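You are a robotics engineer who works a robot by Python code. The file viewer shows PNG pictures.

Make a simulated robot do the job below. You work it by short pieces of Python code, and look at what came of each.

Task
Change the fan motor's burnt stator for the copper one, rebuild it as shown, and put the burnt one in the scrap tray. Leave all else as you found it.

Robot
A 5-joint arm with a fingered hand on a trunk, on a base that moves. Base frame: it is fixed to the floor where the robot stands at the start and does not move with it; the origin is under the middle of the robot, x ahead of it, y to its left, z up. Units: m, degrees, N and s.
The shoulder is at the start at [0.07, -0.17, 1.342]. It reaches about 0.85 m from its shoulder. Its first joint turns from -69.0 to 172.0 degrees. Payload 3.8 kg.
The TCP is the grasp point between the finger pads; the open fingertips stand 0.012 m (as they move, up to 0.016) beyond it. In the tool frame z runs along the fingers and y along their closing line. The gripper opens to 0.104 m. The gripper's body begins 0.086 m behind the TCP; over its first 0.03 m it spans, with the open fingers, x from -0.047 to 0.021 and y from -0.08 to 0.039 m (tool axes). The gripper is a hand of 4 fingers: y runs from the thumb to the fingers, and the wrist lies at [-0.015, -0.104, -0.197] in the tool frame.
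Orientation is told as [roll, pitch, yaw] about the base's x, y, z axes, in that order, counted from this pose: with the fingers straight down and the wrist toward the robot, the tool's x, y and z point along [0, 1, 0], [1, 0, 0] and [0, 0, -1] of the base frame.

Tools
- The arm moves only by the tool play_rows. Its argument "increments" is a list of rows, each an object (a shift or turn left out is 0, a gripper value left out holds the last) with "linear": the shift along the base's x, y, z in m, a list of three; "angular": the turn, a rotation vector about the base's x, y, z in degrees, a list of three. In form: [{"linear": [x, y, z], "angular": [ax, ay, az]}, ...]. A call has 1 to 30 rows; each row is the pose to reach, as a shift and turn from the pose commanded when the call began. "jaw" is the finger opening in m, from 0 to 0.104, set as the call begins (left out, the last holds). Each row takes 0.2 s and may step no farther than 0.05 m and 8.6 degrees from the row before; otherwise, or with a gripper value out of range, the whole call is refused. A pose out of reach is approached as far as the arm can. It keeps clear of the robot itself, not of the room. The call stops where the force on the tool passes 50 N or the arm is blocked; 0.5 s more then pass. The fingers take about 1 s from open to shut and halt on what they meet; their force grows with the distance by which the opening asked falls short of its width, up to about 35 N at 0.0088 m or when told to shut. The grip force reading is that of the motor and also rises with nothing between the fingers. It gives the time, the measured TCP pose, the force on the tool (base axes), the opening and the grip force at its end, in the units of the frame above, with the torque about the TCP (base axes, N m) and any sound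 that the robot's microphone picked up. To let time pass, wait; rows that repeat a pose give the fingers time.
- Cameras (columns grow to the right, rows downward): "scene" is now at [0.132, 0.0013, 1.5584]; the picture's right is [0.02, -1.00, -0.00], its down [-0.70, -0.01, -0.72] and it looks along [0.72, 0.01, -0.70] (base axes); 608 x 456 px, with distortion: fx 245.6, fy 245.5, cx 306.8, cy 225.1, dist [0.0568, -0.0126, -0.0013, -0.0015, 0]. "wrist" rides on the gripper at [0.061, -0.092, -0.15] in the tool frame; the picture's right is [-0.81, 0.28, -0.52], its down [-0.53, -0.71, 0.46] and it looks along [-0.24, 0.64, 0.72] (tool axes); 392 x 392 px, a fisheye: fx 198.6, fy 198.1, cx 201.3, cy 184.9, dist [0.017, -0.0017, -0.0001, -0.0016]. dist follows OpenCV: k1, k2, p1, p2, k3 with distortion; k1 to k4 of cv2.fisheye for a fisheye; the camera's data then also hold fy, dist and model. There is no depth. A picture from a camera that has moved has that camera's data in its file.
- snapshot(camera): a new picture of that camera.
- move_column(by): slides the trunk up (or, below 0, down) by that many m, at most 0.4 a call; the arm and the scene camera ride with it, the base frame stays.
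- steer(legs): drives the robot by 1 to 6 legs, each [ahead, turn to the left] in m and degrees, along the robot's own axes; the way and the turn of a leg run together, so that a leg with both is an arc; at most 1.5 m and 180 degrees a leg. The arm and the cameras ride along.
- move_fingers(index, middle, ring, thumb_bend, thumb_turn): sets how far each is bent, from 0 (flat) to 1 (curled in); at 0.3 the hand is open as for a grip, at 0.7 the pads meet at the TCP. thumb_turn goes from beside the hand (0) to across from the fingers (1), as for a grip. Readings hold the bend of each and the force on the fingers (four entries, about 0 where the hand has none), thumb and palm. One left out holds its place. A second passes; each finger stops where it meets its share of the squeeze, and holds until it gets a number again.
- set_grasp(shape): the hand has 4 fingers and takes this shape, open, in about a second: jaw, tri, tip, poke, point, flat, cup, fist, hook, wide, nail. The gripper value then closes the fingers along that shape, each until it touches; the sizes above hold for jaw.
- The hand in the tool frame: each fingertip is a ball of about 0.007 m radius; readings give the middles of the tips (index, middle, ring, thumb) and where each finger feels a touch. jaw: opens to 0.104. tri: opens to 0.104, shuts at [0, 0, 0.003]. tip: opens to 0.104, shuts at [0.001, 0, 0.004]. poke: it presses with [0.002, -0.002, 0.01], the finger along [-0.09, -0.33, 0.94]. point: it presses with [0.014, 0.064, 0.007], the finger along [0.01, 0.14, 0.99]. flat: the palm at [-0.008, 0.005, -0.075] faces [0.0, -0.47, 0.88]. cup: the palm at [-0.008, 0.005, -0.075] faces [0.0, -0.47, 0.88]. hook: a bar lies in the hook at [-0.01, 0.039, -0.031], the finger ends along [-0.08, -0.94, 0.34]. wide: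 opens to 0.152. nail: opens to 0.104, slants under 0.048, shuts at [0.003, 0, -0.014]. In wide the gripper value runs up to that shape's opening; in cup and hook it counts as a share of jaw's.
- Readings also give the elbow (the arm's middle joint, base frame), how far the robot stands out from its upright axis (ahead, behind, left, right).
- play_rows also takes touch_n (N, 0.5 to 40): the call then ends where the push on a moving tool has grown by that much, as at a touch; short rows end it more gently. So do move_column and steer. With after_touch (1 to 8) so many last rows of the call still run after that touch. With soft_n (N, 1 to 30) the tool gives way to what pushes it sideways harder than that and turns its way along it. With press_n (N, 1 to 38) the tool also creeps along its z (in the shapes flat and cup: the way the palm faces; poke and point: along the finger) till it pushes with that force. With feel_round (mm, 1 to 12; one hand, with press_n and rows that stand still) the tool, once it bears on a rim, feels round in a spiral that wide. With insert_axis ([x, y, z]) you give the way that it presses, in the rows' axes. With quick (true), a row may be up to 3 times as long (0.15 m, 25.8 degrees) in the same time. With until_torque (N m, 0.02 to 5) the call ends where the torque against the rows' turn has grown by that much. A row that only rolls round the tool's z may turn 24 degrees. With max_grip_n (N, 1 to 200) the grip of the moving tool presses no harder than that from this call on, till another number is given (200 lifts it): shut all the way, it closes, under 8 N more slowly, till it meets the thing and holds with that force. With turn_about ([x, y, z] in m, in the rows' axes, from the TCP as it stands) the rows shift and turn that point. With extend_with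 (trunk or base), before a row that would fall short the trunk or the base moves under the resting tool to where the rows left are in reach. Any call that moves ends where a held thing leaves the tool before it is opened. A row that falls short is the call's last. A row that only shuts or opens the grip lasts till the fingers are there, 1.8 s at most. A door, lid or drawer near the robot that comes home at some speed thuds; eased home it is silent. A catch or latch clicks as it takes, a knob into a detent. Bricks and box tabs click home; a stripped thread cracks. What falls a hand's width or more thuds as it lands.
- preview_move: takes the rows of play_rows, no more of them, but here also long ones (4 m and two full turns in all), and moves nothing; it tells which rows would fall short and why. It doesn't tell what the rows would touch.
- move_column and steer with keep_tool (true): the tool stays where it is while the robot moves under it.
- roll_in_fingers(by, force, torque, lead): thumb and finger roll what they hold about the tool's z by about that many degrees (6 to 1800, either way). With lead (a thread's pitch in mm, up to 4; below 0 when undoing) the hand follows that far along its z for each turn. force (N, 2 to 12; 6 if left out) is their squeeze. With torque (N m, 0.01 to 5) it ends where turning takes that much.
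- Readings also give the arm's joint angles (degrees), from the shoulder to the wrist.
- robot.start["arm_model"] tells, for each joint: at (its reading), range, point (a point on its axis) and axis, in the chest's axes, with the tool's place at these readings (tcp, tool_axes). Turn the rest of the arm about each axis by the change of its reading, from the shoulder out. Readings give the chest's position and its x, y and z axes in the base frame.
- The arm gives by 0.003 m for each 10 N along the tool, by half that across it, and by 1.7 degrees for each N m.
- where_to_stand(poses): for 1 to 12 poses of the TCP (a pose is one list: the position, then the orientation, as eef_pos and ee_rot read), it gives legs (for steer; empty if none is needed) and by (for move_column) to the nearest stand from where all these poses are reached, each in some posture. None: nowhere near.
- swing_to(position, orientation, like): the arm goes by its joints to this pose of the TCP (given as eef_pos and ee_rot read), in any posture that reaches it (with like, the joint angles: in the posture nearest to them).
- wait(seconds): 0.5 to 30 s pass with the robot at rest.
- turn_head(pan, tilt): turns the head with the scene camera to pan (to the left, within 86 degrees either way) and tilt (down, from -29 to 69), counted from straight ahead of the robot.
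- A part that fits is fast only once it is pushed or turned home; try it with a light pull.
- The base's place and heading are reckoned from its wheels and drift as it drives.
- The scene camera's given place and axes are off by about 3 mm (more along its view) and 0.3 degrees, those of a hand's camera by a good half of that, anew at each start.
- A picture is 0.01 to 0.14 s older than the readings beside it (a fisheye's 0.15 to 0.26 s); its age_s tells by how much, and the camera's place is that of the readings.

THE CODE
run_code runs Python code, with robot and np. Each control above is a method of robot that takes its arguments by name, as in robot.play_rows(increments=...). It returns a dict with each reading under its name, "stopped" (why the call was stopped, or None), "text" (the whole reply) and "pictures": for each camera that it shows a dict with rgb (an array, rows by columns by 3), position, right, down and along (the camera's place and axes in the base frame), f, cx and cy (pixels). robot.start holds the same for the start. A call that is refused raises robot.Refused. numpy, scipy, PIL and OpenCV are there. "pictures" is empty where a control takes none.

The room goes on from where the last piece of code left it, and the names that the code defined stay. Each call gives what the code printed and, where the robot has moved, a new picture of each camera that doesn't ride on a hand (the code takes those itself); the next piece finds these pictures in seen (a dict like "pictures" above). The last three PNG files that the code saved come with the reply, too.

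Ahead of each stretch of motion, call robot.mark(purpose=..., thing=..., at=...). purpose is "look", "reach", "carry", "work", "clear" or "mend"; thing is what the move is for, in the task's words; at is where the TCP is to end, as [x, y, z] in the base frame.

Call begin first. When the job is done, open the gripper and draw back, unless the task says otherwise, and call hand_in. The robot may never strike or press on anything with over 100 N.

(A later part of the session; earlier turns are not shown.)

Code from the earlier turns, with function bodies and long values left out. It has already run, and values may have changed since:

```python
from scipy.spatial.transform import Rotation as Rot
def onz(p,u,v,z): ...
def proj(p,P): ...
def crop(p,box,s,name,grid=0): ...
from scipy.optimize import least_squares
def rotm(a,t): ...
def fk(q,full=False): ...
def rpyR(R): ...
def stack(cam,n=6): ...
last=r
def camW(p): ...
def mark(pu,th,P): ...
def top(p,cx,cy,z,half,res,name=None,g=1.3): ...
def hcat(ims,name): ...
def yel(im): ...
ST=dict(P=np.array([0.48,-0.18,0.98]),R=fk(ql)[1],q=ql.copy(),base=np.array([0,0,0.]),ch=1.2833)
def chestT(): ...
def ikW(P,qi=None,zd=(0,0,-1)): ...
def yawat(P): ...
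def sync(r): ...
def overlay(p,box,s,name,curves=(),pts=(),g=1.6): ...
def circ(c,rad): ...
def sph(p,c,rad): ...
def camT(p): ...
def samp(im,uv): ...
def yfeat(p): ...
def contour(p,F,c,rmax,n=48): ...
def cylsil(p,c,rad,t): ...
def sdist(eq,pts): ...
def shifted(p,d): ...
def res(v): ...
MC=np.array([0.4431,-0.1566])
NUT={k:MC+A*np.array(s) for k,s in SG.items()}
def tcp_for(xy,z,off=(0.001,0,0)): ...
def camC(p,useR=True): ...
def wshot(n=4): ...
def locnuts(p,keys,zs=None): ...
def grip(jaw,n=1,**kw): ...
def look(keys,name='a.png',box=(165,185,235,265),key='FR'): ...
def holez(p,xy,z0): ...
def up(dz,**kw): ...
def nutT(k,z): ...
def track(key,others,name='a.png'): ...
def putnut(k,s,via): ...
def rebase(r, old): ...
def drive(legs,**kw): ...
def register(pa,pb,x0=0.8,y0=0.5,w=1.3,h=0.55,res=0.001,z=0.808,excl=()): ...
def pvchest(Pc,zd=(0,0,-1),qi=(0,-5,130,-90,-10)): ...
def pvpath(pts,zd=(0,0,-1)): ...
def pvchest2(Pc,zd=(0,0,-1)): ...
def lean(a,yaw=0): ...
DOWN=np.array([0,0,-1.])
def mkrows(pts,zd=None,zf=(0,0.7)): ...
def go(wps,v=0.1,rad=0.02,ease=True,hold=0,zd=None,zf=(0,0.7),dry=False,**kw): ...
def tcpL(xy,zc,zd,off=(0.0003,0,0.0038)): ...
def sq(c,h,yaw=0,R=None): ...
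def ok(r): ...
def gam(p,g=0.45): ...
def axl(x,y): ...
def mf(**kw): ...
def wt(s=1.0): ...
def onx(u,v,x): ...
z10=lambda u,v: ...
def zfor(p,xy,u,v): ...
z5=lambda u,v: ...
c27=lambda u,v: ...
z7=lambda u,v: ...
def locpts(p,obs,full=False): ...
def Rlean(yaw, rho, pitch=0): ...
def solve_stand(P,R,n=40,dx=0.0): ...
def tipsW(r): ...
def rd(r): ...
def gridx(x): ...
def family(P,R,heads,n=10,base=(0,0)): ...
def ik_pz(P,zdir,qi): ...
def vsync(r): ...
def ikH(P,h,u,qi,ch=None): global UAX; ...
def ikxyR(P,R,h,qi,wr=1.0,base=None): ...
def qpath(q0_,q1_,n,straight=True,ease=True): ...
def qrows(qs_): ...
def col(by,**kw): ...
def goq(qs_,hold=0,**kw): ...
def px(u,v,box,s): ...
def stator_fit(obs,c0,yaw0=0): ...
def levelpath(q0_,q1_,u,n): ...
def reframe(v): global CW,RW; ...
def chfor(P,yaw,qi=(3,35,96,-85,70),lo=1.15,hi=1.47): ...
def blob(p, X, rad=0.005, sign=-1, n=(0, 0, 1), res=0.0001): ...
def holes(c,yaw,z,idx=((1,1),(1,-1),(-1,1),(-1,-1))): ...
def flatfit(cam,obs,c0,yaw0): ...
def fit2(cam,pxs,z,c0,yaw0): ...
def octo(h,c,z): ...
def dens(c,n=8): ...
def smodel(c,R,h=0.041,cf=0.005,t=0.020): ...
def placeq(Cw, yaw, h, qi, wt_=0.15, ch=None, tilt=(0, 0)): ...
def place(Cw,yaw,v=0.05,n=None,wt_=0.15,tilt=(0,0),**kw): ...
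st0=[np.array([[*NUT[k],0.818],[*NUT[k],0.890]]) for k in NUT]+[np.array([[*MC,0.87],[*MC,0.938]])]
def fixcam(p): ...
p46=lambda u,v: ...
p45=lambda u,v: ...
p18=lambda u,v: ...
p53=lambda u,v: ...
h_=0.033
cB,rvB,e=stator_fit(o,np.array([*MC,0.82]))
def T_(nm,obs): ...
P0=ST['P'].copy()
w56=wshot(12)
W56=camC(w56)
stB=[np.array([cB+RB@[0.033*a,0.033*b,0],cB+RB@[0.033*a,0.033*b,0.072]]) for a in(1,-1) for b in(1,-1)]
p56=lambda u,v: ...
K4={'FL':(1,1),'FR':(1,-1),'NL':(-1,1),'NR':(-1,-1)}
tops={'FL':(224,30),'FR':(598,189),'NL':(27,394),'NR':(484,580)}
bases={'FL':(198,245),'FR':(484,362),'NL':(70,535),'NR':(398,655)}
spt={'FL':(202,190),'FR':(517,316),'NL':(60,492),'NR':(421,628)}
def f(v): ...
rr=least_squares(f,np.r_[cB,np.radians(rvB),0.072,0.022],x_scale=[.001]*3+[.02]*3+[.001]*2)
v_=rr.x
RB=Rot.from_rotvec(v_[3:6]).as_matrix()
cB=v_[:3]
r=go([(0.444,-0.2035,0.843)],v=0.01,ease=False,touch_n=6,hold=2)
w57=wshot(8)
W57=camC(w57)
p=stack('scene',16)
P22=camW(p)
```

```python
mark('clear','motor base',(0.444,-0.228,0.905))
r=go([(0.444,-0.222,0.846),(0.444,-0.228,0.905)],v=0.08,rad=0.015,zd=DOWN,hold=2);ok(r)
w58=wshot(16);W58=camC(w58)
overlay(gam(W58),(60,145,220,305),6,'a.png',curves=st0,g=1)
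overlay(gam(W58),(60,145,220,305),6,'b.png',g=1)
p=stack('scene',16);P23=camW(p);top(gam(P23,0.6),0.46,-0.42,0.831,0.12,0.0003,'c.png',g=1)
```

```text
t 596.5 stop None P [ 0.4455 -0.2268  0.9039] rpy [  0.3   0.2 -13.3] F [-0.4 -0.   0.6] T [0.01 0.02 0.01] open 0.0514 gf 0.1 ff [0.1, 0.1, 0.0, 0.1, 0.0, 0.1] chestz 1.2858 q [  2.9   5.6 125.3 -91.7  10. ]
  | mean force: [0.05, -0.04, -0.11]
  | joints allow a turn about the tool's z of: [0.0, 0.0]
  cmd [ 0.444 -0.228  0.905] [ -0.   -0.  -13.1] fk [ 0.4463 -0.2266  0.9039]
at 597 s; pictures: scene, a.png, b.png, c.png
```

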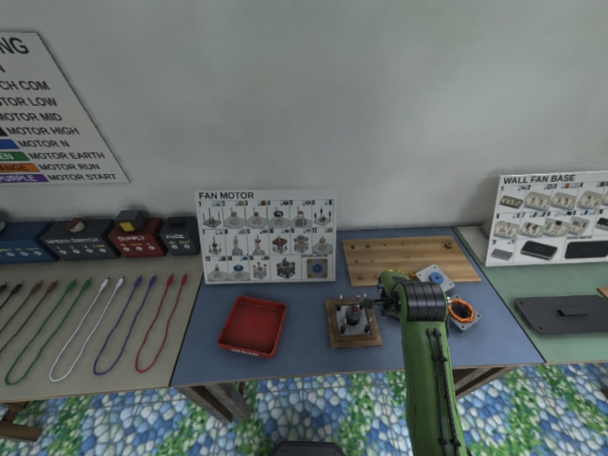

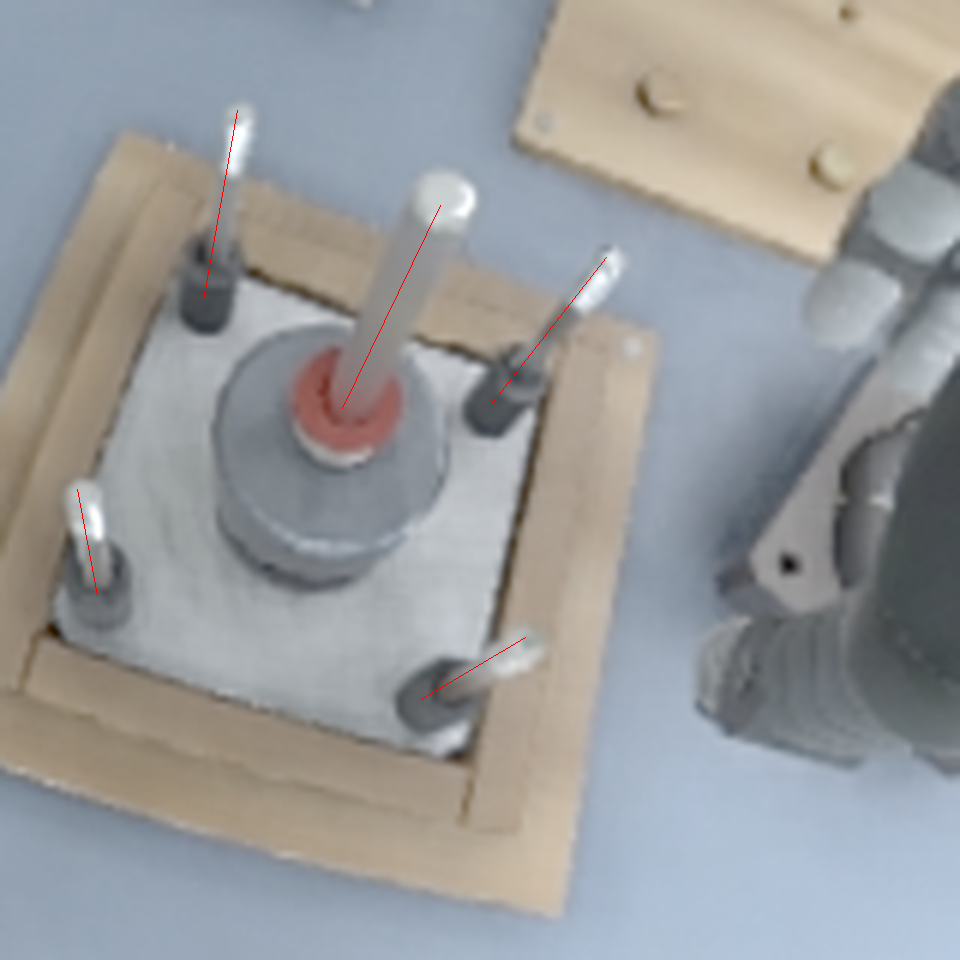

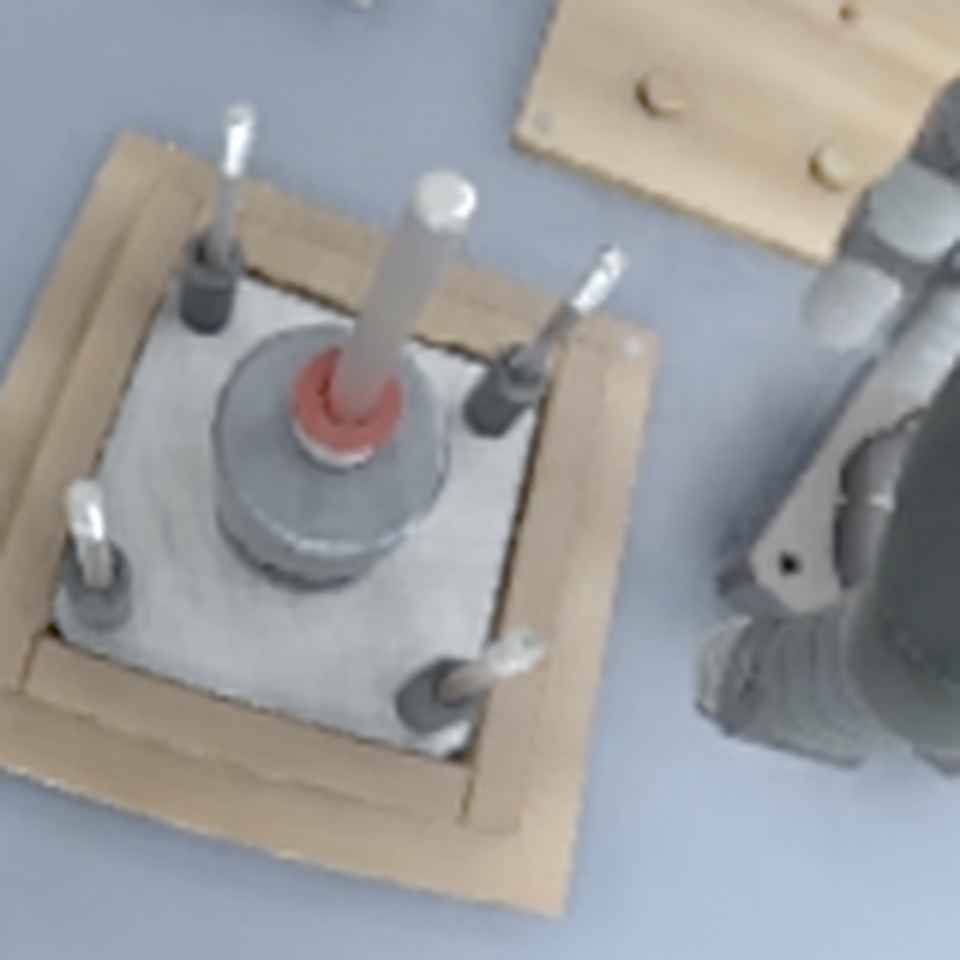

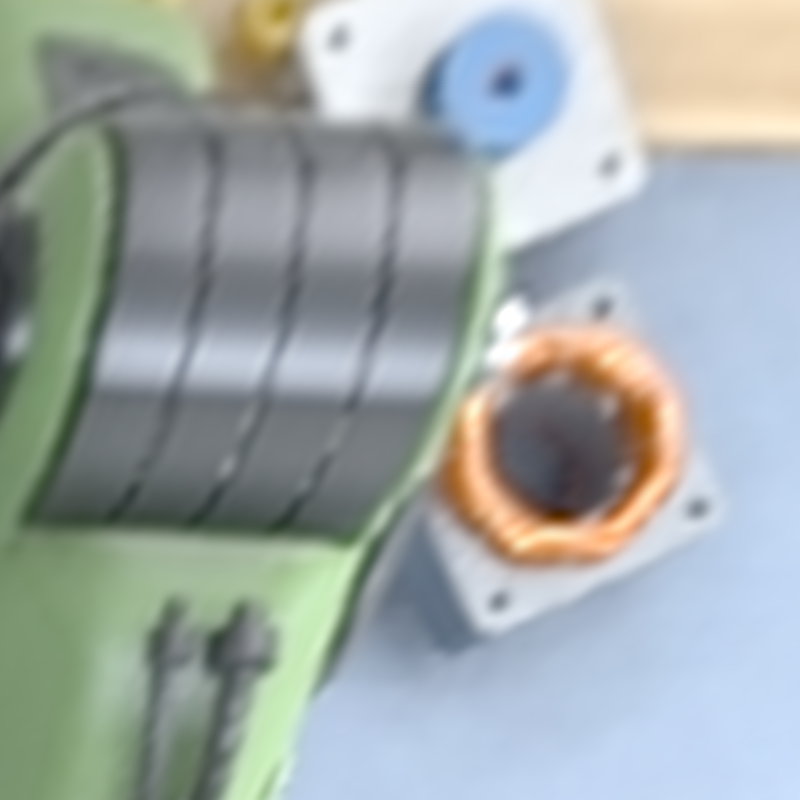

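```python
CS=np.array([0.4465,-0.4645])
mark('reach','copper stator',(*CS,0.819))
r=go([(0.448,-0.40,0.905),(CS[0]+0.002,CS[1]-0.002,0.885)],v=0.11,rad=0.05,jaw=0.104,hold=2);ok(r)
w59=wshot(8);W59=camC(w59)
o=[(a,blob(W59,b,0.006)[0]) for a,b in holes(CS,-64.8,0.830,((1,1),(1,-1),(-1,1)))]
v,e=flatfit(W59,o,(*CS,0.83),-64.8);print(v,e)
overlay(gam(W59),(110,170,250,310),6,'a.png',curves=smodel(v[:3],rotm([0,0,1],np.radians(v[3])),h=0.0415,t=0.019),g=1)
Rg=Rlean(v[3],0);GC=np.array([v[0],v[1],0.8185])-Rg@[-0.004,-0.002,0];print(GC,yawat(GC))
```

```text
t 599.2 stop None P [ 0.4499 -0.4663  0.8829] rpy [  0.3   0.5 -68.8] F [ 0.  -0.4 -0.6] T [ 0.02 -0.01  0.03] open 0.0966 gf 0.2 ff [0.0, 0.0, 0.0, 0.1, 0.1, 0.1] chestz 1.2858 q [ 11.   32.3  99.9 -93.7  62.4]
  | mean force: [-0.04, -0.16, -0.25]
  | joints allow a turn about the tool's z of: [0.0, 0.0]
  cmd [ 0.4485 -0.4665  0.885 ] [  0.   -0.  -68.4] fk [ 0.4518 -0.4655  0.8823]
[  0.4426  -0.458    0.8409 -64.6642] 1.1798717704497221
[ 0.447  -0.4581  0.8185] (np.float64(-58.28), np.float64(0.0), array([  5.,  30.,  95., -78.,  56.]))
at 599 s; pictures: scene, a.png
```

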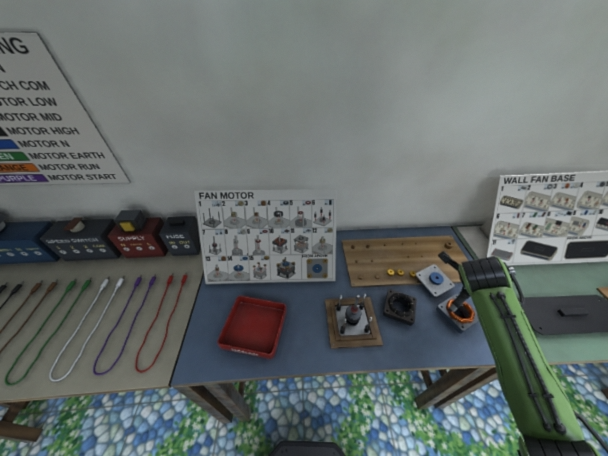

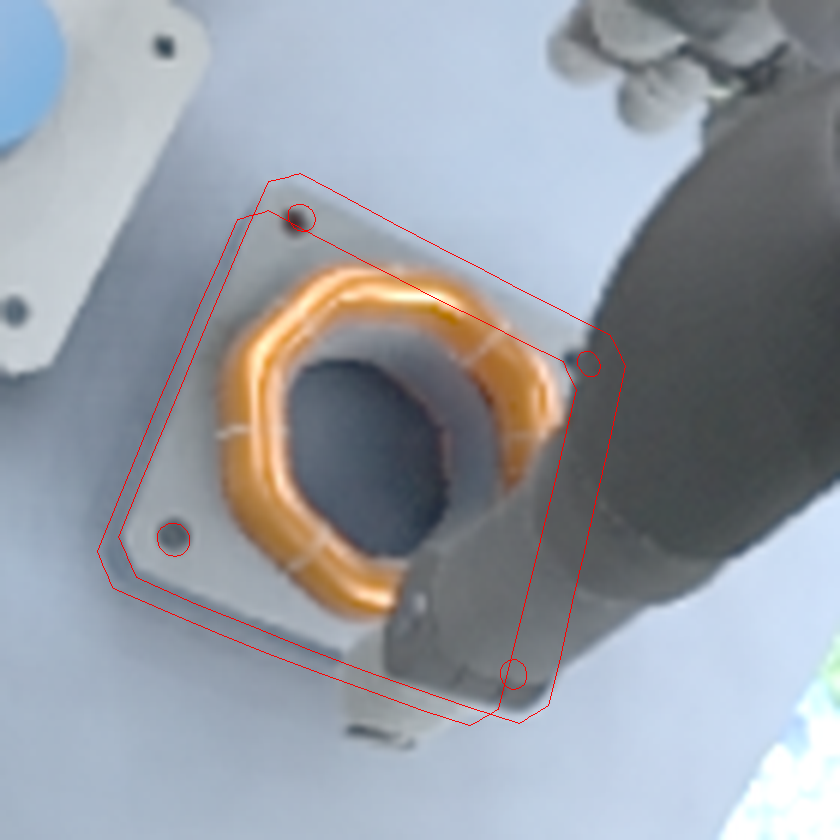

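```python
vsync(last);W59=camC(w59)
def fitz(cam,o,c0,yaw0,z):
    f=lambda v:np.concatenate([proj(cam,np.array([v[0],v[1],z])+rotm([0,0,1],np.radians(v[2]))@X)[0]-uv for X,uv in o])
    rr=least_squares(f,np.r_[c0,yaw0],x_scale=[.001,.001,1]);return rr.x,np.abs(rr.fun).max()
o2=[(np.array([0.033,0.033,0]),blob(W59,onz(W59,*px(294,221,(110,170),6),0.831))[0]),(np.array([-0.033,0.033,0]),blob(W59,onz(W59,*px(174,537,(110,170),6),0.831))[0])]
print(flatfit(W59,o2,(*CS,0.83),-64.8));v,e=fitz(W59,o2,CS,-64.8,0.830);print(v,e)
Cc=np.array([v[0],v[1],0.830]);Rc0=rotm([0,0,1],np.radians(v[2]))
for rho in (2,3,3.5,4):
    Rg=Rlean(v[2],rho);GC=Cc-Rg@[-0.003,-0.002,0];GC[2]=0.819
    q,e,R=ikW(GC,None,Rg[:,2]);SC=R.T@(Cc-GC);SR=R.T@Rc0
    print(rho,GC,rpyR(R).round(1),[placeq(np.array([*MC,z]),0,ST['base'][2],[0,-5,125,-86,0])[1].round(1) for z in (0.91,0.875)])
```

```text
sync [ 0.4515 -0.4656  0.882 ] [  0.3    0.5  -68.82]
(array([  0.4461,  -0.4599,   0.8297, -64.3649]), np.float64(3.410605131648481e-13))
[  0.4461  -0.4598 -64.3706] 0.03820510326690396
2 [ 0.4497 -0.4603  0.819 ] [  2.   -0.1 -61.1] [array([-1.6,  0. , -0. ]), array([-2.,  0., -0.])]
3 [ 0.4497 -0.4603  0.819 ] [  3.   -0.1 -62.5] [array([-1.7,  0. , -0. ]), array([-2.2,  0. , -0. ])]
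3.5 [ 0.4497 -0.4603  0.819 ] [  3.5  -0.1 -63.2] [array([-1.8,  0. , -0. ]), array([-2.2,  0. , -0. ])]
4 [ 0.4497 -0.4603  0.819 ] [  4.   -0.  -63.9] [array([-1.8,  0. , -0. ]), array([-2.3,  0. , -0. ])]
at 599 s; pictures: none, as the robot has not moved
```

```python
Rg=Rlean(v[2],3);GC=Cc-Rg@[-0.004,-0.002,0];GC[2]=0.8195
r=col(-0.013);ok(r)
print(rpyR(ikW(GC,None,Rg[:,2])[2]))
r=go([GC+[0,0,0.010]],v=0.07,zd=Rg[:,2]);ok(r)
r=go([GC],v=0.02,ease=False,touch_n=4,hold=1,max_grip_n=26);rd(r)
w60=wshot(8);W60=camC(w60)
r=grip(0.070,n=2);rd(r)
w61=wshot(12);W61=camC(w61)
a=overlay(gam(W60),(130,160,245,295),7,None,curves=smodel(Cc,Rc0,h=0.0415,t=0.019),g=1);b=overlay(gam(W61),(130,160,245,295),7,None,curves=smodel(Cc,Rc0,h=0.0415,t=0.019),g=1);hcat([a,b],'a.png')
```

```text
t 602.3 stop None P [ 0.4516 -0.4667  0.8701] rpy [  0.3   0.4 -68.7] F [-0.7 -0.5 -0.1] T [-0.   -0.01  0.03] open 0.0966 gf 0.1 ff [0.1, 0.0, 0.0, 0.1, 0.0, 0.0] chestz 1.273 q [ 11.   32.4 100.  -93.6  62.4]
  cmd [ 0.4515 -0.4656  0.8692]
[  3.      -0.0128 -64.1257]
t 603.5 stop None P [ 0.4483 -0.4609  0.8304] rpy [  3.1   0.  -65.4] F [-0.1 -0.  -0.7] T [-0.03  0.03  0.01] open 0.0966 gf 0.0 ff [0.0, 0.0, 0.0, 0.0, 0.1, 0.0] chestz 1.273 q [  6.2  31.3  97.6 -83.3  63.7]
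  | joints allow a turn about the tool's z of: [0.0, 0.0]
  cmd [ 0.4506 -0.4599  0.8295] [  3.    0.1 -65.6] fk [ 0.4499 -0.4601  0.8297]
t 604.7 stop None P [ 0.4506 -0.4605  0.8195] rpy [  3.1   0.  -64.1] F [-0.9 -0.7  0. ] T [ 0.01 -0.03  0.02] open 0.0966 gf 0.1 ff [0.0, 0.0, 0.1, 0.1, 0.1, 0.0] chestz 1.273 q [  5.8  30.9  96.2 -80.9  62.9]
  | joints allow a turn about the tool's z of: [0.0, 0.0]
  cmd [ 0.4506 -0.4599  0.8195] [  3.   -0.  -64.1] fk [ 0.4508 -0.46    0.8201]
   mean None [0.3, 0.3, 0.3, 0.34, 0.97] [[0.0058, 0.0593, 0.004], [-0.011, 0.059, 0.0042], [-0.0274, 0.0596, 0.0004], [-0.0002, -0.0592, 0.002]] []
t 607.0 stop None P [ 0.4491 -0.4616  0.8195] rpy [  3.1  -0.1 -64.1] F [ 0.5 -1.3  0.9] T [-0.08 -0.03  0.01] open 0.0798 gf 17.8 ff [8.3, 3.3, 2.4, 0.0, 12.9, 0.0] chestz 1.2744 q [  5.6  31.   96.2 -80.8  62.9]
  | mean force: [0.67, 0.02, 0.06]
  | touch: [[0.0062, 0.0401, 0.0044], [-0.0111, 0.0407, 0.0048], [-0.0266, 0.0407, -0.0005], [-0.0001, -0.0408, 0.0011]]
  | joints allow a turn about the tool's z of: [0.0, 0.0]
[[0.0066, 0.045, 0.0045], [-0.0109, 0.0459, 0.0038], [-0.0273, 0.0469, -0.0001], [0.0, -0.0456, 0.0036]]
   mean [0.67, 0.02, 0.06] [0.41, 0.4, 0.41, 0.39, 0.99] [[0.0066, 0.045, 0.0045], [-0.0109, 0.0459, 0.0038], [-0.0273, 0.0469, -0.0001], [0.0, -0.0456, 0.0036]] ['touch: [[0.0062, 0.0401, 0.0044], [-0.0111, 0.0407, 0.0048], [-0.0266, 0.0407, -0.0005], [-0.0001, -0.0408, 0.0011]]']
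at 607 s; pictures: scene, a.png
```

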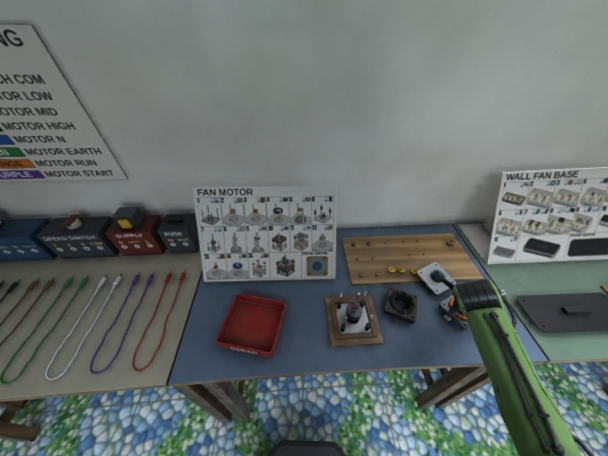

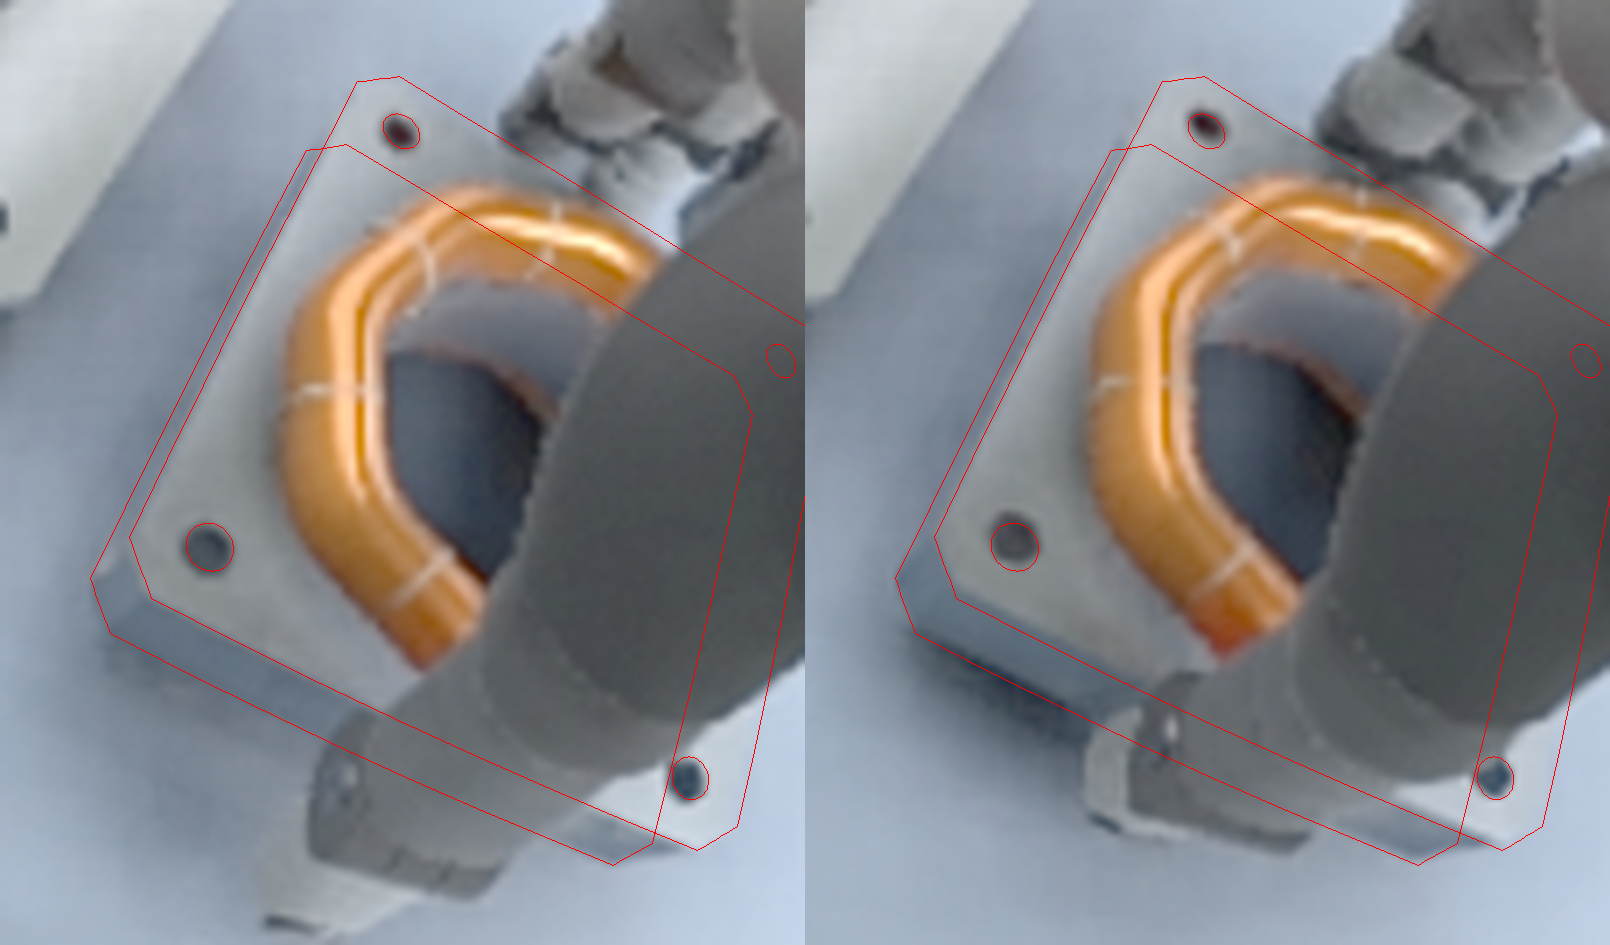

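```python
mark('carry','copper stator',(*MC,0.86))
r=up(0.012,hold=2);rd(r)
w62=wshot(16);W62=camC(w62)
def hfit(cam,c0,R0_,idx=((1,1),(-1,1),(-1,-1))):
    o=[]
    for a_,b_ in idx:
        X=np.array([0.033*a_,0.033*b_,0]);uv,_=blob(cam,c0+R0_@X,0.0042);o.append((X,uv))
    f=lambda v:np.concatenate([proj(cam,v[:3]+Rot.from_rotvec(v[3:]).as_matrix()@R0_@X)[0]-uv for X,uv in o]+[v[3:5]*1.0])
    rr=least_squares(f,np.r_[c0,0,0,0],x_scale=[.001]*3+[.02]*3);R=Rot.from_rotvec(rr.x[3:]).as_matrix()@R0_
    return rr.x[:3],R,[uv for X,uv in o]
Rp=Rlean(-64.1257,3);Pp=GC
SC0,SR0=Rp.T@(Cc-Pp),Rp.T@Rc0
for nm,w_ in (('open',w60),('shut',w61),('lifted',w62)):
    cam=camC(w_);c,R,uv=hfit(cam,ST['P']+ST['R']@SC0,ST['R']@SR0);print(nm,ST['R'].T@(c-ST['P']),np.degrees(Rot.from_matrix(SR0.T@ST['R'].T@R).as_rotvec()).round(2),np.round(uv,2).tolist())
overlay(gam(W62),(130,160,250,300),7,'a.png',curves=smodel(c,R,h=0.0415,t=0.019),g=1)
```

```text
t 608.5 stop None P [ 0.4488 -0.4616  0.8314] rpy [  3.    0.  -65.7] F [ 0.7  0.8 -6.9] T [ 0.03 -0.01  0.03] open 0.0788 gf 25.8 ff [14.6, 6.2, 3.8, 0.0, 24.5, 0.0] chestz 1.2744 q [  6.4  31.4  98.  -84.1  63.8]
  | mean force: [-0.23, 0.08, -6.83]
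  | touch: [[0.0064, 0.0411, 0.0041], [-0.0116, 0.04, 0.0042], [-0.0282, 0.0397, 0.0003], [0.0006, -0.0407, 0.0018]]
  | joints allow a turn about the tool's z of: [0.0, 0.0]
  cmd [ 0.4506 -0.4599  0.8315] [  3.    0.1 -65.8] fk [ 0.4498 -0.4601  0.8342]
   mean [-0.23, 0.08, -6.83] [0.41, 0.41, 0.41, 0.4, 0.99] [[0.0066, 0.045, 0.0045], [-0.0108, 0.0454, 0.0038], [-0.0281, 0.0451, -0.0005], [0.0, -0.0456, 0.0036]] ['touch: [[0.0064, 0.0411, 0.0041], [-0.0116, 0.04, 0.0042], [-0.0282, 0.0397, 0.0003], [0.0006, -0.0407, 0.0018]]']
open [-0.004  -0.0009 -0.0082] [-0.8  -1.67  0.2 ] [[186.59, 178.76], [159.13, 238.17], [226.95, 270.13]]
shut [-0.0038  0.0006 -0.0081] [-0.78 -1.98  0.03] [[187.07, 177.53], [159.48, 236.42], [226.86, 268.65]]
lifted [-0.0042  0.0007 -0.0075] [-0.66 -2.12 -0.47] [[187.59, 177.82], [159.52, 236.25], [226.4, 269.01]]
at 608 s; pictures: scene, a.png
```

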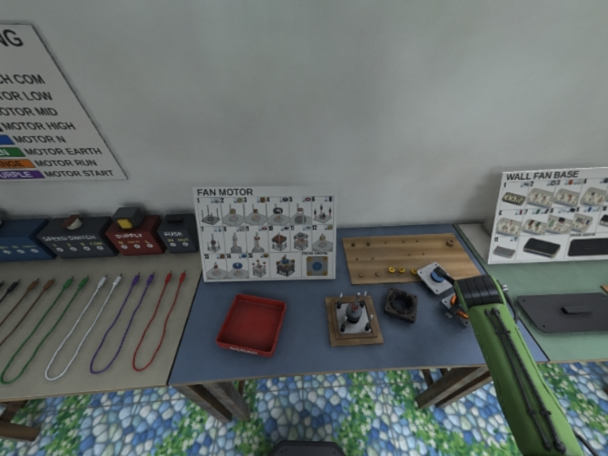

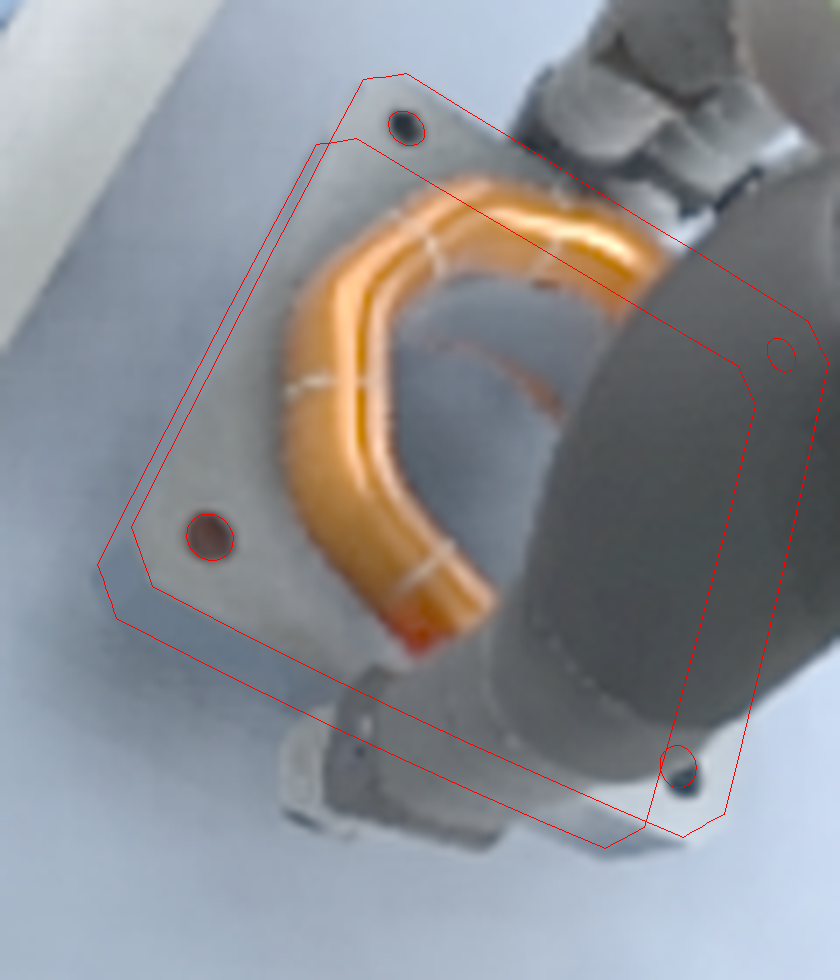

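```python
def inhand(cam,R_t,c_t):
    # centre and turn of the held part from its two left holes, with its tilt as given
    c0,R0_=ST['P']+ST['R']@c_t,ST['R']@R_t
    o=[(np.array([0.033*a_,0.033,0]),blob(cam,c0+R0_@[0.033*a_,0.033,0],0.0045)[0]) for a_ in (1,-1)]
    f=lambda v:np.concatenate([proj(cam,v[:3]+R0_@rotm([0,0,1],v[3])@X)[0]-uv for X,uv in o]+[[(v[2]-c0[2])*200]])
    rr=least_squares(f,np.r_[c0,0],x_scale=[.001]*3+[.02]);return ST['R'].T@(rr.x[:3]-ST['P']),R_t@rotm([0,0,1],rr.x[3]),np.degrees(rr.x[3])
print(inhand(camC(w60),SR0,SC0)[::2]);SC,SR,dy=inhand(W62,SR0,SC0);print(SC,dy)
print(proj(W62,ST['P']+ST['R']@(SC+SR@[-0.033,-0.033,0])),px(683,779,(130,160),7))
UAX=-SR[:,2].copy();ST['zd']=ST['R']@UAX
qT,e=placeq(np.array([*MC,0.985]),0,ST['base'][2],[0,-5,130,-100,-5]);print(qT,e)
c_,Rb=chestT();PT_,RT_=fk(qT);PT_=c_+Rb@PT_;zT=Rb@RT_@UAX
P0=ST['P'].copy()
r=go([P0+[-0.002,0.0,0.07],(0.445,-0.30,0.975),PT_],v=0.10,rad=0.06,zd=zT);rd(r);ok(r)
r=place((MC[0]+0.0005,MC[1]-0.001,0.938),0,v=0.05,hold=2);rd(r)
w63=wshot(16);W63=camC(w63)
overlay(gam(W63),(110,160,250,320),6,'a.png',curves=smodel(ST['P']+ST['R']@SC,ST['R']@SR,h=0.0415,t=0.019)+st0,g=1)
overlay(gam(W63),(110,160,250,320),6,'b.png',g=1)
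p=stack('scene',16);P24=camW(p);crop(gam(p,0.6),(315,260,395,355),10,'c.png')
```

```text
(array([-0.0034, -0.0025, -0.0104]), np.float64(-0.07472976074405553))
[-0.0035 -0.0014 -0.0105] -0.8075900099058169
[[227.6892 270.3754]] [227.0714 270.7857]
[  12.5752   -6.6327  133.9869 -110.0202   -5.7757] [-0.0059  0.     -0.0001]
t 613.0 stop None P [ 0.4432 -0.1523  0.9763] rpy [ 3.2 -0.1  1.4] F [ 0.7 -0.3 -6.8] T [ 0.05 -0.01  0.02] open 0.0789 gf 25.9 ff [14.4, 6.3, 4.1, 0.0, 24.8, 0.1] chestz 1.2744 q [  12.9   -6.7  134.3 -110.6   -5.9]
  | touch: [[0.006, 0.041, 0.0035], [-0.0119, 0.0399, 0.005], [-0.027, 0.0398, 0.0002], [-0.0005, -0.0412, 0.0028]]
  | joints allow a turn about the tool's z of: [0.0, 0.0]
  cmd [ 0.4444 -0.1525  0.9747] [3.  0.  1.1] fk [ 0.444  -0.1523  0.9774]
   mean None [0.41, 0.41, 0.41, 0.4, 0.99] [[0.0066, 0.045, 0.0045], [-0.0108, 0.0454, 0.0038], [-0.0269, 0.0445, 0.0002], [0.0, -0.0456, 0.0036]] ['touch: [[0.006, 0.041, 0.0035], [-0.0119, 0.0399, 0.005], [-0.027, 0.0398, 0.0002], [-0.0005, -0.0412, 0.0028]]']
t 615.0 stop None P [ 0.444  -0.1533  0.9286] rpy [2.5 0.1 1.1] F [-0.4  0.2 -7.1] T [ 0.01 -0.04 -0.06] open 0.0794 gf 26.8 ff [14.6, 6.4, 4.1, 0.0, 25.0, 0.0] chestz 1.2744 q [  6.4  -6.4 130.1 -99.9  -6.6]
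  | mean force: [-0.15, -0.16, -7.18]
  | touch: [[0.0062, 0.0405, 0.0051], [-0.0106, 0.0392, 0.0034], [-0.0272, 0.0402, -0.0001], [-0.0003, -0.0416, 0.0026]]
  | joints allow a turn about the tool's z of: [0.0, 0.0]
  cmd [ 0.4449 -0.1537  0.9276] [2.3 0.  1. ] fk [ 0.4449 -0.1537  0.9303]
  part [ 0.4436 -0.1576  0.938 ] [-0.67  0.   -0.01]
   mean [-0.15, -0.16, -7.18] [0.41, 0.41, 0.41, 0.4, 0.99] [[0.0066, 0.045, 0.0045], [-0.0108, 0.0454, 0.0038], [-0.0269, 0.0445, 0.0002], [0.0, -0.0456, 0.0036]] ['touch: [[0.0062, 0.0405, 0.0051], [-0.0106, 0.0392, 0.0034], [-0.0272, 0.0402, -0.0001], [-0.0003, -0.0416, 0.0026]]']
at 615 s; pictures: scene, a.png, b.png, c.png
```

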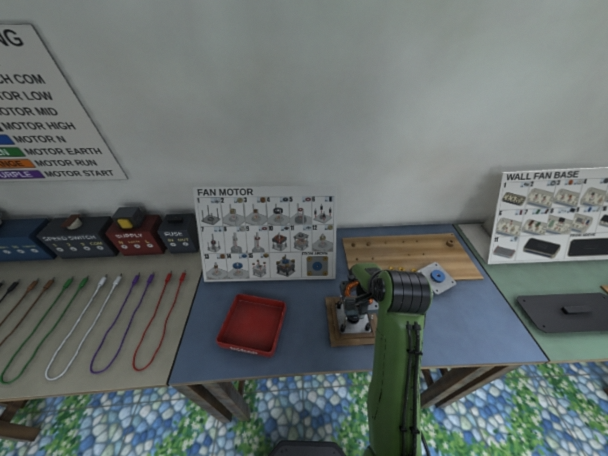

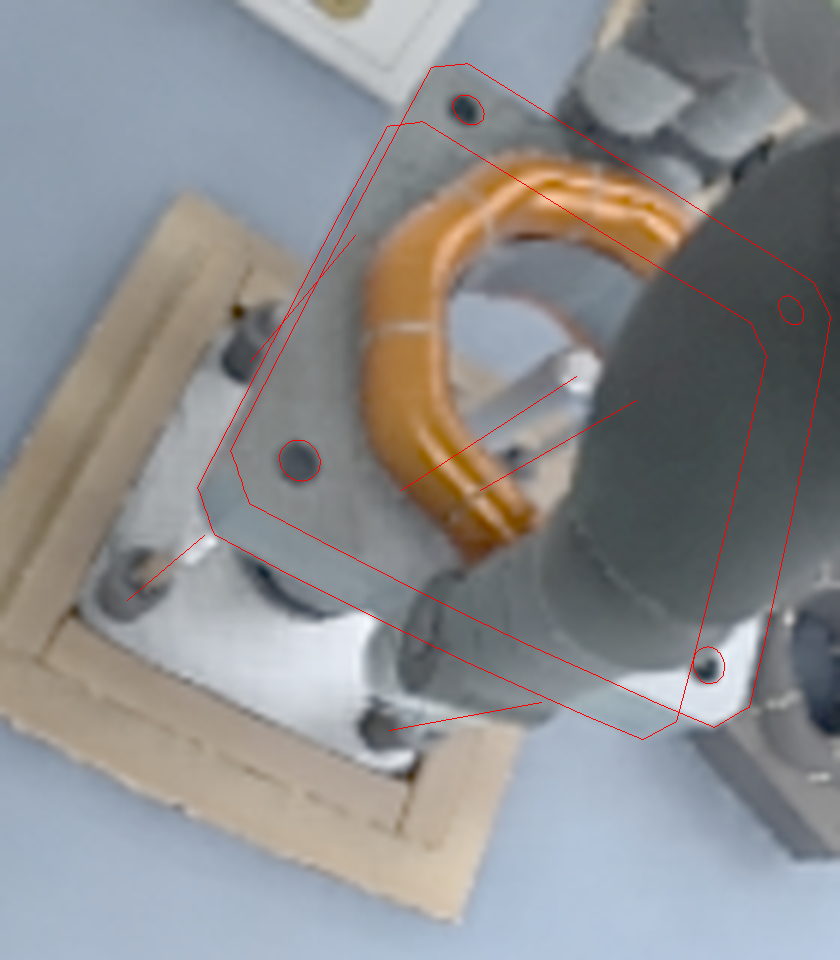

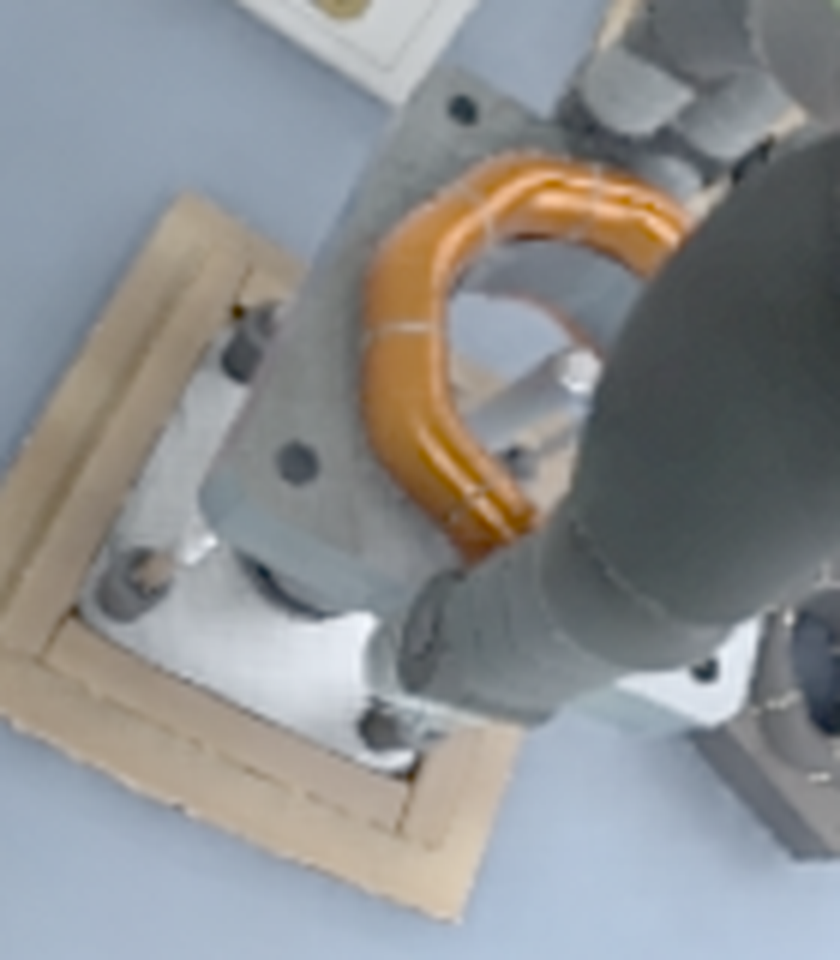

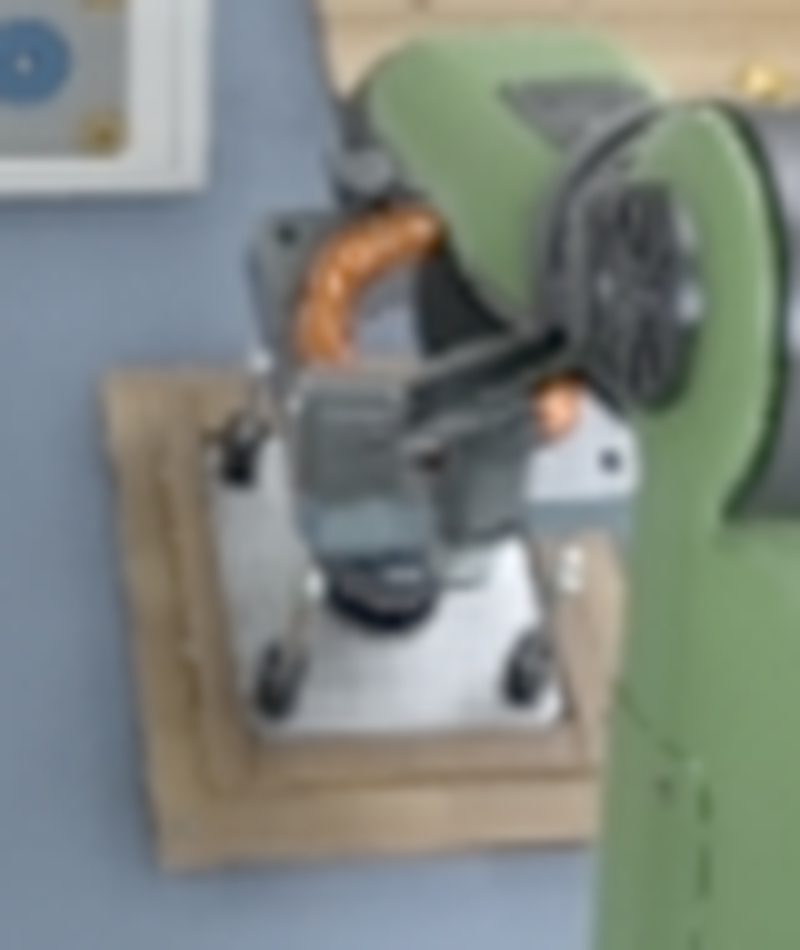

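```python
def camadj(p,v):
    q=dict(p);R=Rot.from_rotvec(v[3:6]).as_matrix();q['position']=np.array(p['position'])+v[:3]
    for k in('right','down','along'): q[k]=R@np.array(p[k])
    return q
p58=lambda u,v:px(u,v,(60,145),6);p63=lambda u,v:px(u,v,(110,160),6)
F58={'tFL':(240,116),'tFR':(611,260),'tNL':(82,495),'tNR':(527,644),'sh':(444,202),'bFL':(203,311),'bFR':(487,414),'bNL':(102,603),'bNR':(425,706),'sL0':(45,633),'sL1':(22,692),'sR0':(472,762),'sR1':(464,820),'cFL':(127,131),'cNR':(562,913)}
F63={'tNL':(208,541),'sh':(578,372),'bNL':(118,598),'bFL':(241,362),'bNR':(380,730),'sL0':(75,612),'sL1':(46,655),'sR0':(413,780),'sR1':(401,830),'cFL':(190,190),'cNR':(458,921)}
ZG={'sL0':0.82,'sL1':0.82,'sR0':0.82,'sR1':0.82,'cFL':0.81,'cNR':0.81,'sh':0.94,'bFL':0.815,'bFR':0.815,'bNL':0.815,'bNR':0.815}
def bundle(views,ZG=ZG,ztop=0.890):
    # views: (camera, features, pixel map); the four stud tops fix the frame
    names=sorted({k for c,F,m in views for k in F if k[0]!='t'});X0={}
    for k in names:
        c,F,m=[v for v in views if k in v[1]][0];X0[k]=onz(c,*m(*F[k]),ZG[k])
    nv=len(views)
    def un(v):
        X={k:X0[k]+v[6*nv+3*i:6*nv+3*i+3] for i,k in enumerate(names)}
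        for k in NUT: X['t'+k]=np.array([*NUT[k],ztop])
        return X
    def f(v):
        X=un(v);out=[]
        for i,(c,F,m) in enumerate(views):
            d=v[6*i:6*i+6];ca=camadj(c,np.r_[d[:3]+np.cross(d[3:],[0,0,0.1]),d[3:]])
            out+=[(proj(ca,X[k])[0]-m(*F[k]))/0.45 for k in F]+[d[:3]/0.0025,d[3:5]/np.radians(0.25),d[5:]/np.radians(0.7)]
        for k in names:
            out.append([(X[k][2]-ZG[k])/0.003])
            if k[0]=='b': out.append((X[k][:2]-NUT[k[1:]])/0.0005)
            if k=='sh': out.append((X[k][:2]-MC)/0.0005)
        return np.concatenate(out)
    rr=least_squares(f,np.zeros(6*nv+3*len(names)),x_scale=0.001,loss='soft_l1')
    cams=[]
    for i,(c,F,m) in enumerate(views):
        d=rr.x[6*i:6*i+6];cams.append(camadj(c,np.r_[d[:3]+np.cross(d[3:],[0,0,0.1]),d[3:]]));X=un(rr.x)
        print('view',i,(d[:3]*1000).round(1),np.degrees(d[3:]).round(2),{k:(proj(cams[-1],X[k])[0]-m(*F[k])).round(1).tolist() for k in F})
    return cams,un(rr.x)
cams,XF=bundle([(W58,F58,p58),(W63,F63,p63)])
print({k:v.round(4).tolist() for k,v in XF.items()})
SC,SR,dy=inhand(W63,SR,SC);print(SC,dy)
def partin(cam0,cam1):
    # the held part's pose as seen by the corrected camera
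    A0=np.array([cam0[k] for k in('right','down','along')]).T;A1=np.array([cam1[k] for k in('right','down','along')]).T;D=A1@A0.T
    return cam1['position']+D@(ST['P']+ST['R']@SC-cam0['position']),D@ST['R']@SR
c,R=partin(W63,cams[1]);print('part top',c,'bottom',c+R@[0,0,-0.02],'off mm',((c+R@[0,0,-0.02])[:2]-MC)*1000,np.degrees(Rot.from_matrix(R).as_rotvec()))
```

```text
view 0 [ 0.6  0.8 -0.2] [ 0.12 -0.04 -0.17] {'tFL': [-0.2, -0.1], 'tFR': [-0.2, 0.2], 'tNL': [-0.2, 0.3], 'tNR': [0.5, -0.3], 'sh': [0.1, 0.1], 'bFL': [0.0, 0.0], 'bFR': [0.2, 0.1], 'bNL': [-0.2, 0.2], 'bNR': [-0.2, 0.0], 'sL0': [0.1, -0.2], 'sL1': [0.0, -0.4], 'sR0': [-0.2, -0.1], 'sR1': [0.1, 0.1], 'cFL': [0.1, 0.0], 'cNR': [0.0, 0.1]}
view 1 [-0.7  0.3  1. ] [-0.43  0.06  0.15] {'tNL': [-0.8, -1.6], 'sh': [0.0, 0.0], 'bNL': [0.6, -0.0], 'bFL': [0.3, 0.1], 'bNR': [0.1, -0.2], 'sL0': [-0.1, 0.3], 'sL1': [-0.1, 0.6], 'sR0': [0.2, 0.2], 'sR1': [-0.1, -0.1], 'cFL': [-0.1, -0.0], 'cNR': [-0.0, -0.1]}
{'bFL': [0.4761, -0.1232, 0.8143], 'bFR': [0.4761, -0.1894, 0.8144], 'bNL': [0.4102, -0.1234, 0.8141], 'bNR': [0.41, -0.1898, 0.815], 'cFL': [0.5125, -0.0896, 0.8104], 'cNR': [0.3746, -0.2264, 0.8101], 'sL0': [0.4006, -0.1153, 0.8204], 'sL1': [0.3888, -0.1142, 0.8202], 'sR0': [0.4009, -0.2004, 0.8191], 'sR1': [0.3888, -0.2009, 0.8205], 'sh': [0.4431, -0.1562, 0.9397], 'tFR': [0.4761, -0.1896, 0.89], 'tFL': [0.4761, -0.1236, 0.89], 'tNR': [0.4101, -0.1896, 0.89], 'tNL': [0.4101, -0.1236, 0.89]}
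[-0.0032 -0.0015 -0.0103] 0.4972327907028433
part top [ 0.4429 -0.1571  0.9391] bottom [ 0.4428 -0.1575  0.9191] off mm [-0.2504 -0.8906] [-1.1051  0.0691  0.642 ]
at 615 s; pictures: none, as the robot has not moved
```

```python
w63=wshot(32);W63b=dict(cams[1]);W63b['rgb']=w63['rgb']
def cyl(p,xy,z0,z1,rad):
    d=np.array([*xy,0])-p['position']*[1,1,0];n=np.array([-d[1],d[0],0]);n/=np.linalg.norm(n)
    return [np.array([[*xy,z0],[*xy,z1]])+s*rad*n for s in(1,-1)]+[circ((*xy,z1),rad)]
cs=cyl(W63b,NUT['NL'],0.84,0.89,0.0025)+cyl(W63b,NUT['NL'],0.815,0.84,0.0052)+cyl(W63b,MC,0.88,0.94,0.004)+cyl(W63b,NUT['FL'],0.815,0.84,0.0052)
a=overlay(W63b,(120,232,160,272),20,None,g=1.3);b=overlay(W63b,(120,232,160,272),20,None,curves=cs,g=1.3);hcat([a,b],'a.png')
W58b=cams[0];cs=cyl(W58b,NUT['NL'],0.84,0.89,0.0025)+cyl(W58b,NUT['NL'],0.815,0.84,0.0052)+cyl(W58b,NUT['NR'],0.84,0.89,0.0025)+cyl(W58b,NUT['NR'],0.815,0.84,0.0052)
a=overlay(W58b,(58,215,98,255),20,None,curves=cs,g=1.3);b=overlay(W58b,(118,238,158,278),20,None,curves=cs,g=1.3);hcat([a,b],'b.png')
```

```text
at 615 s; pictures: a.png, b.png
```

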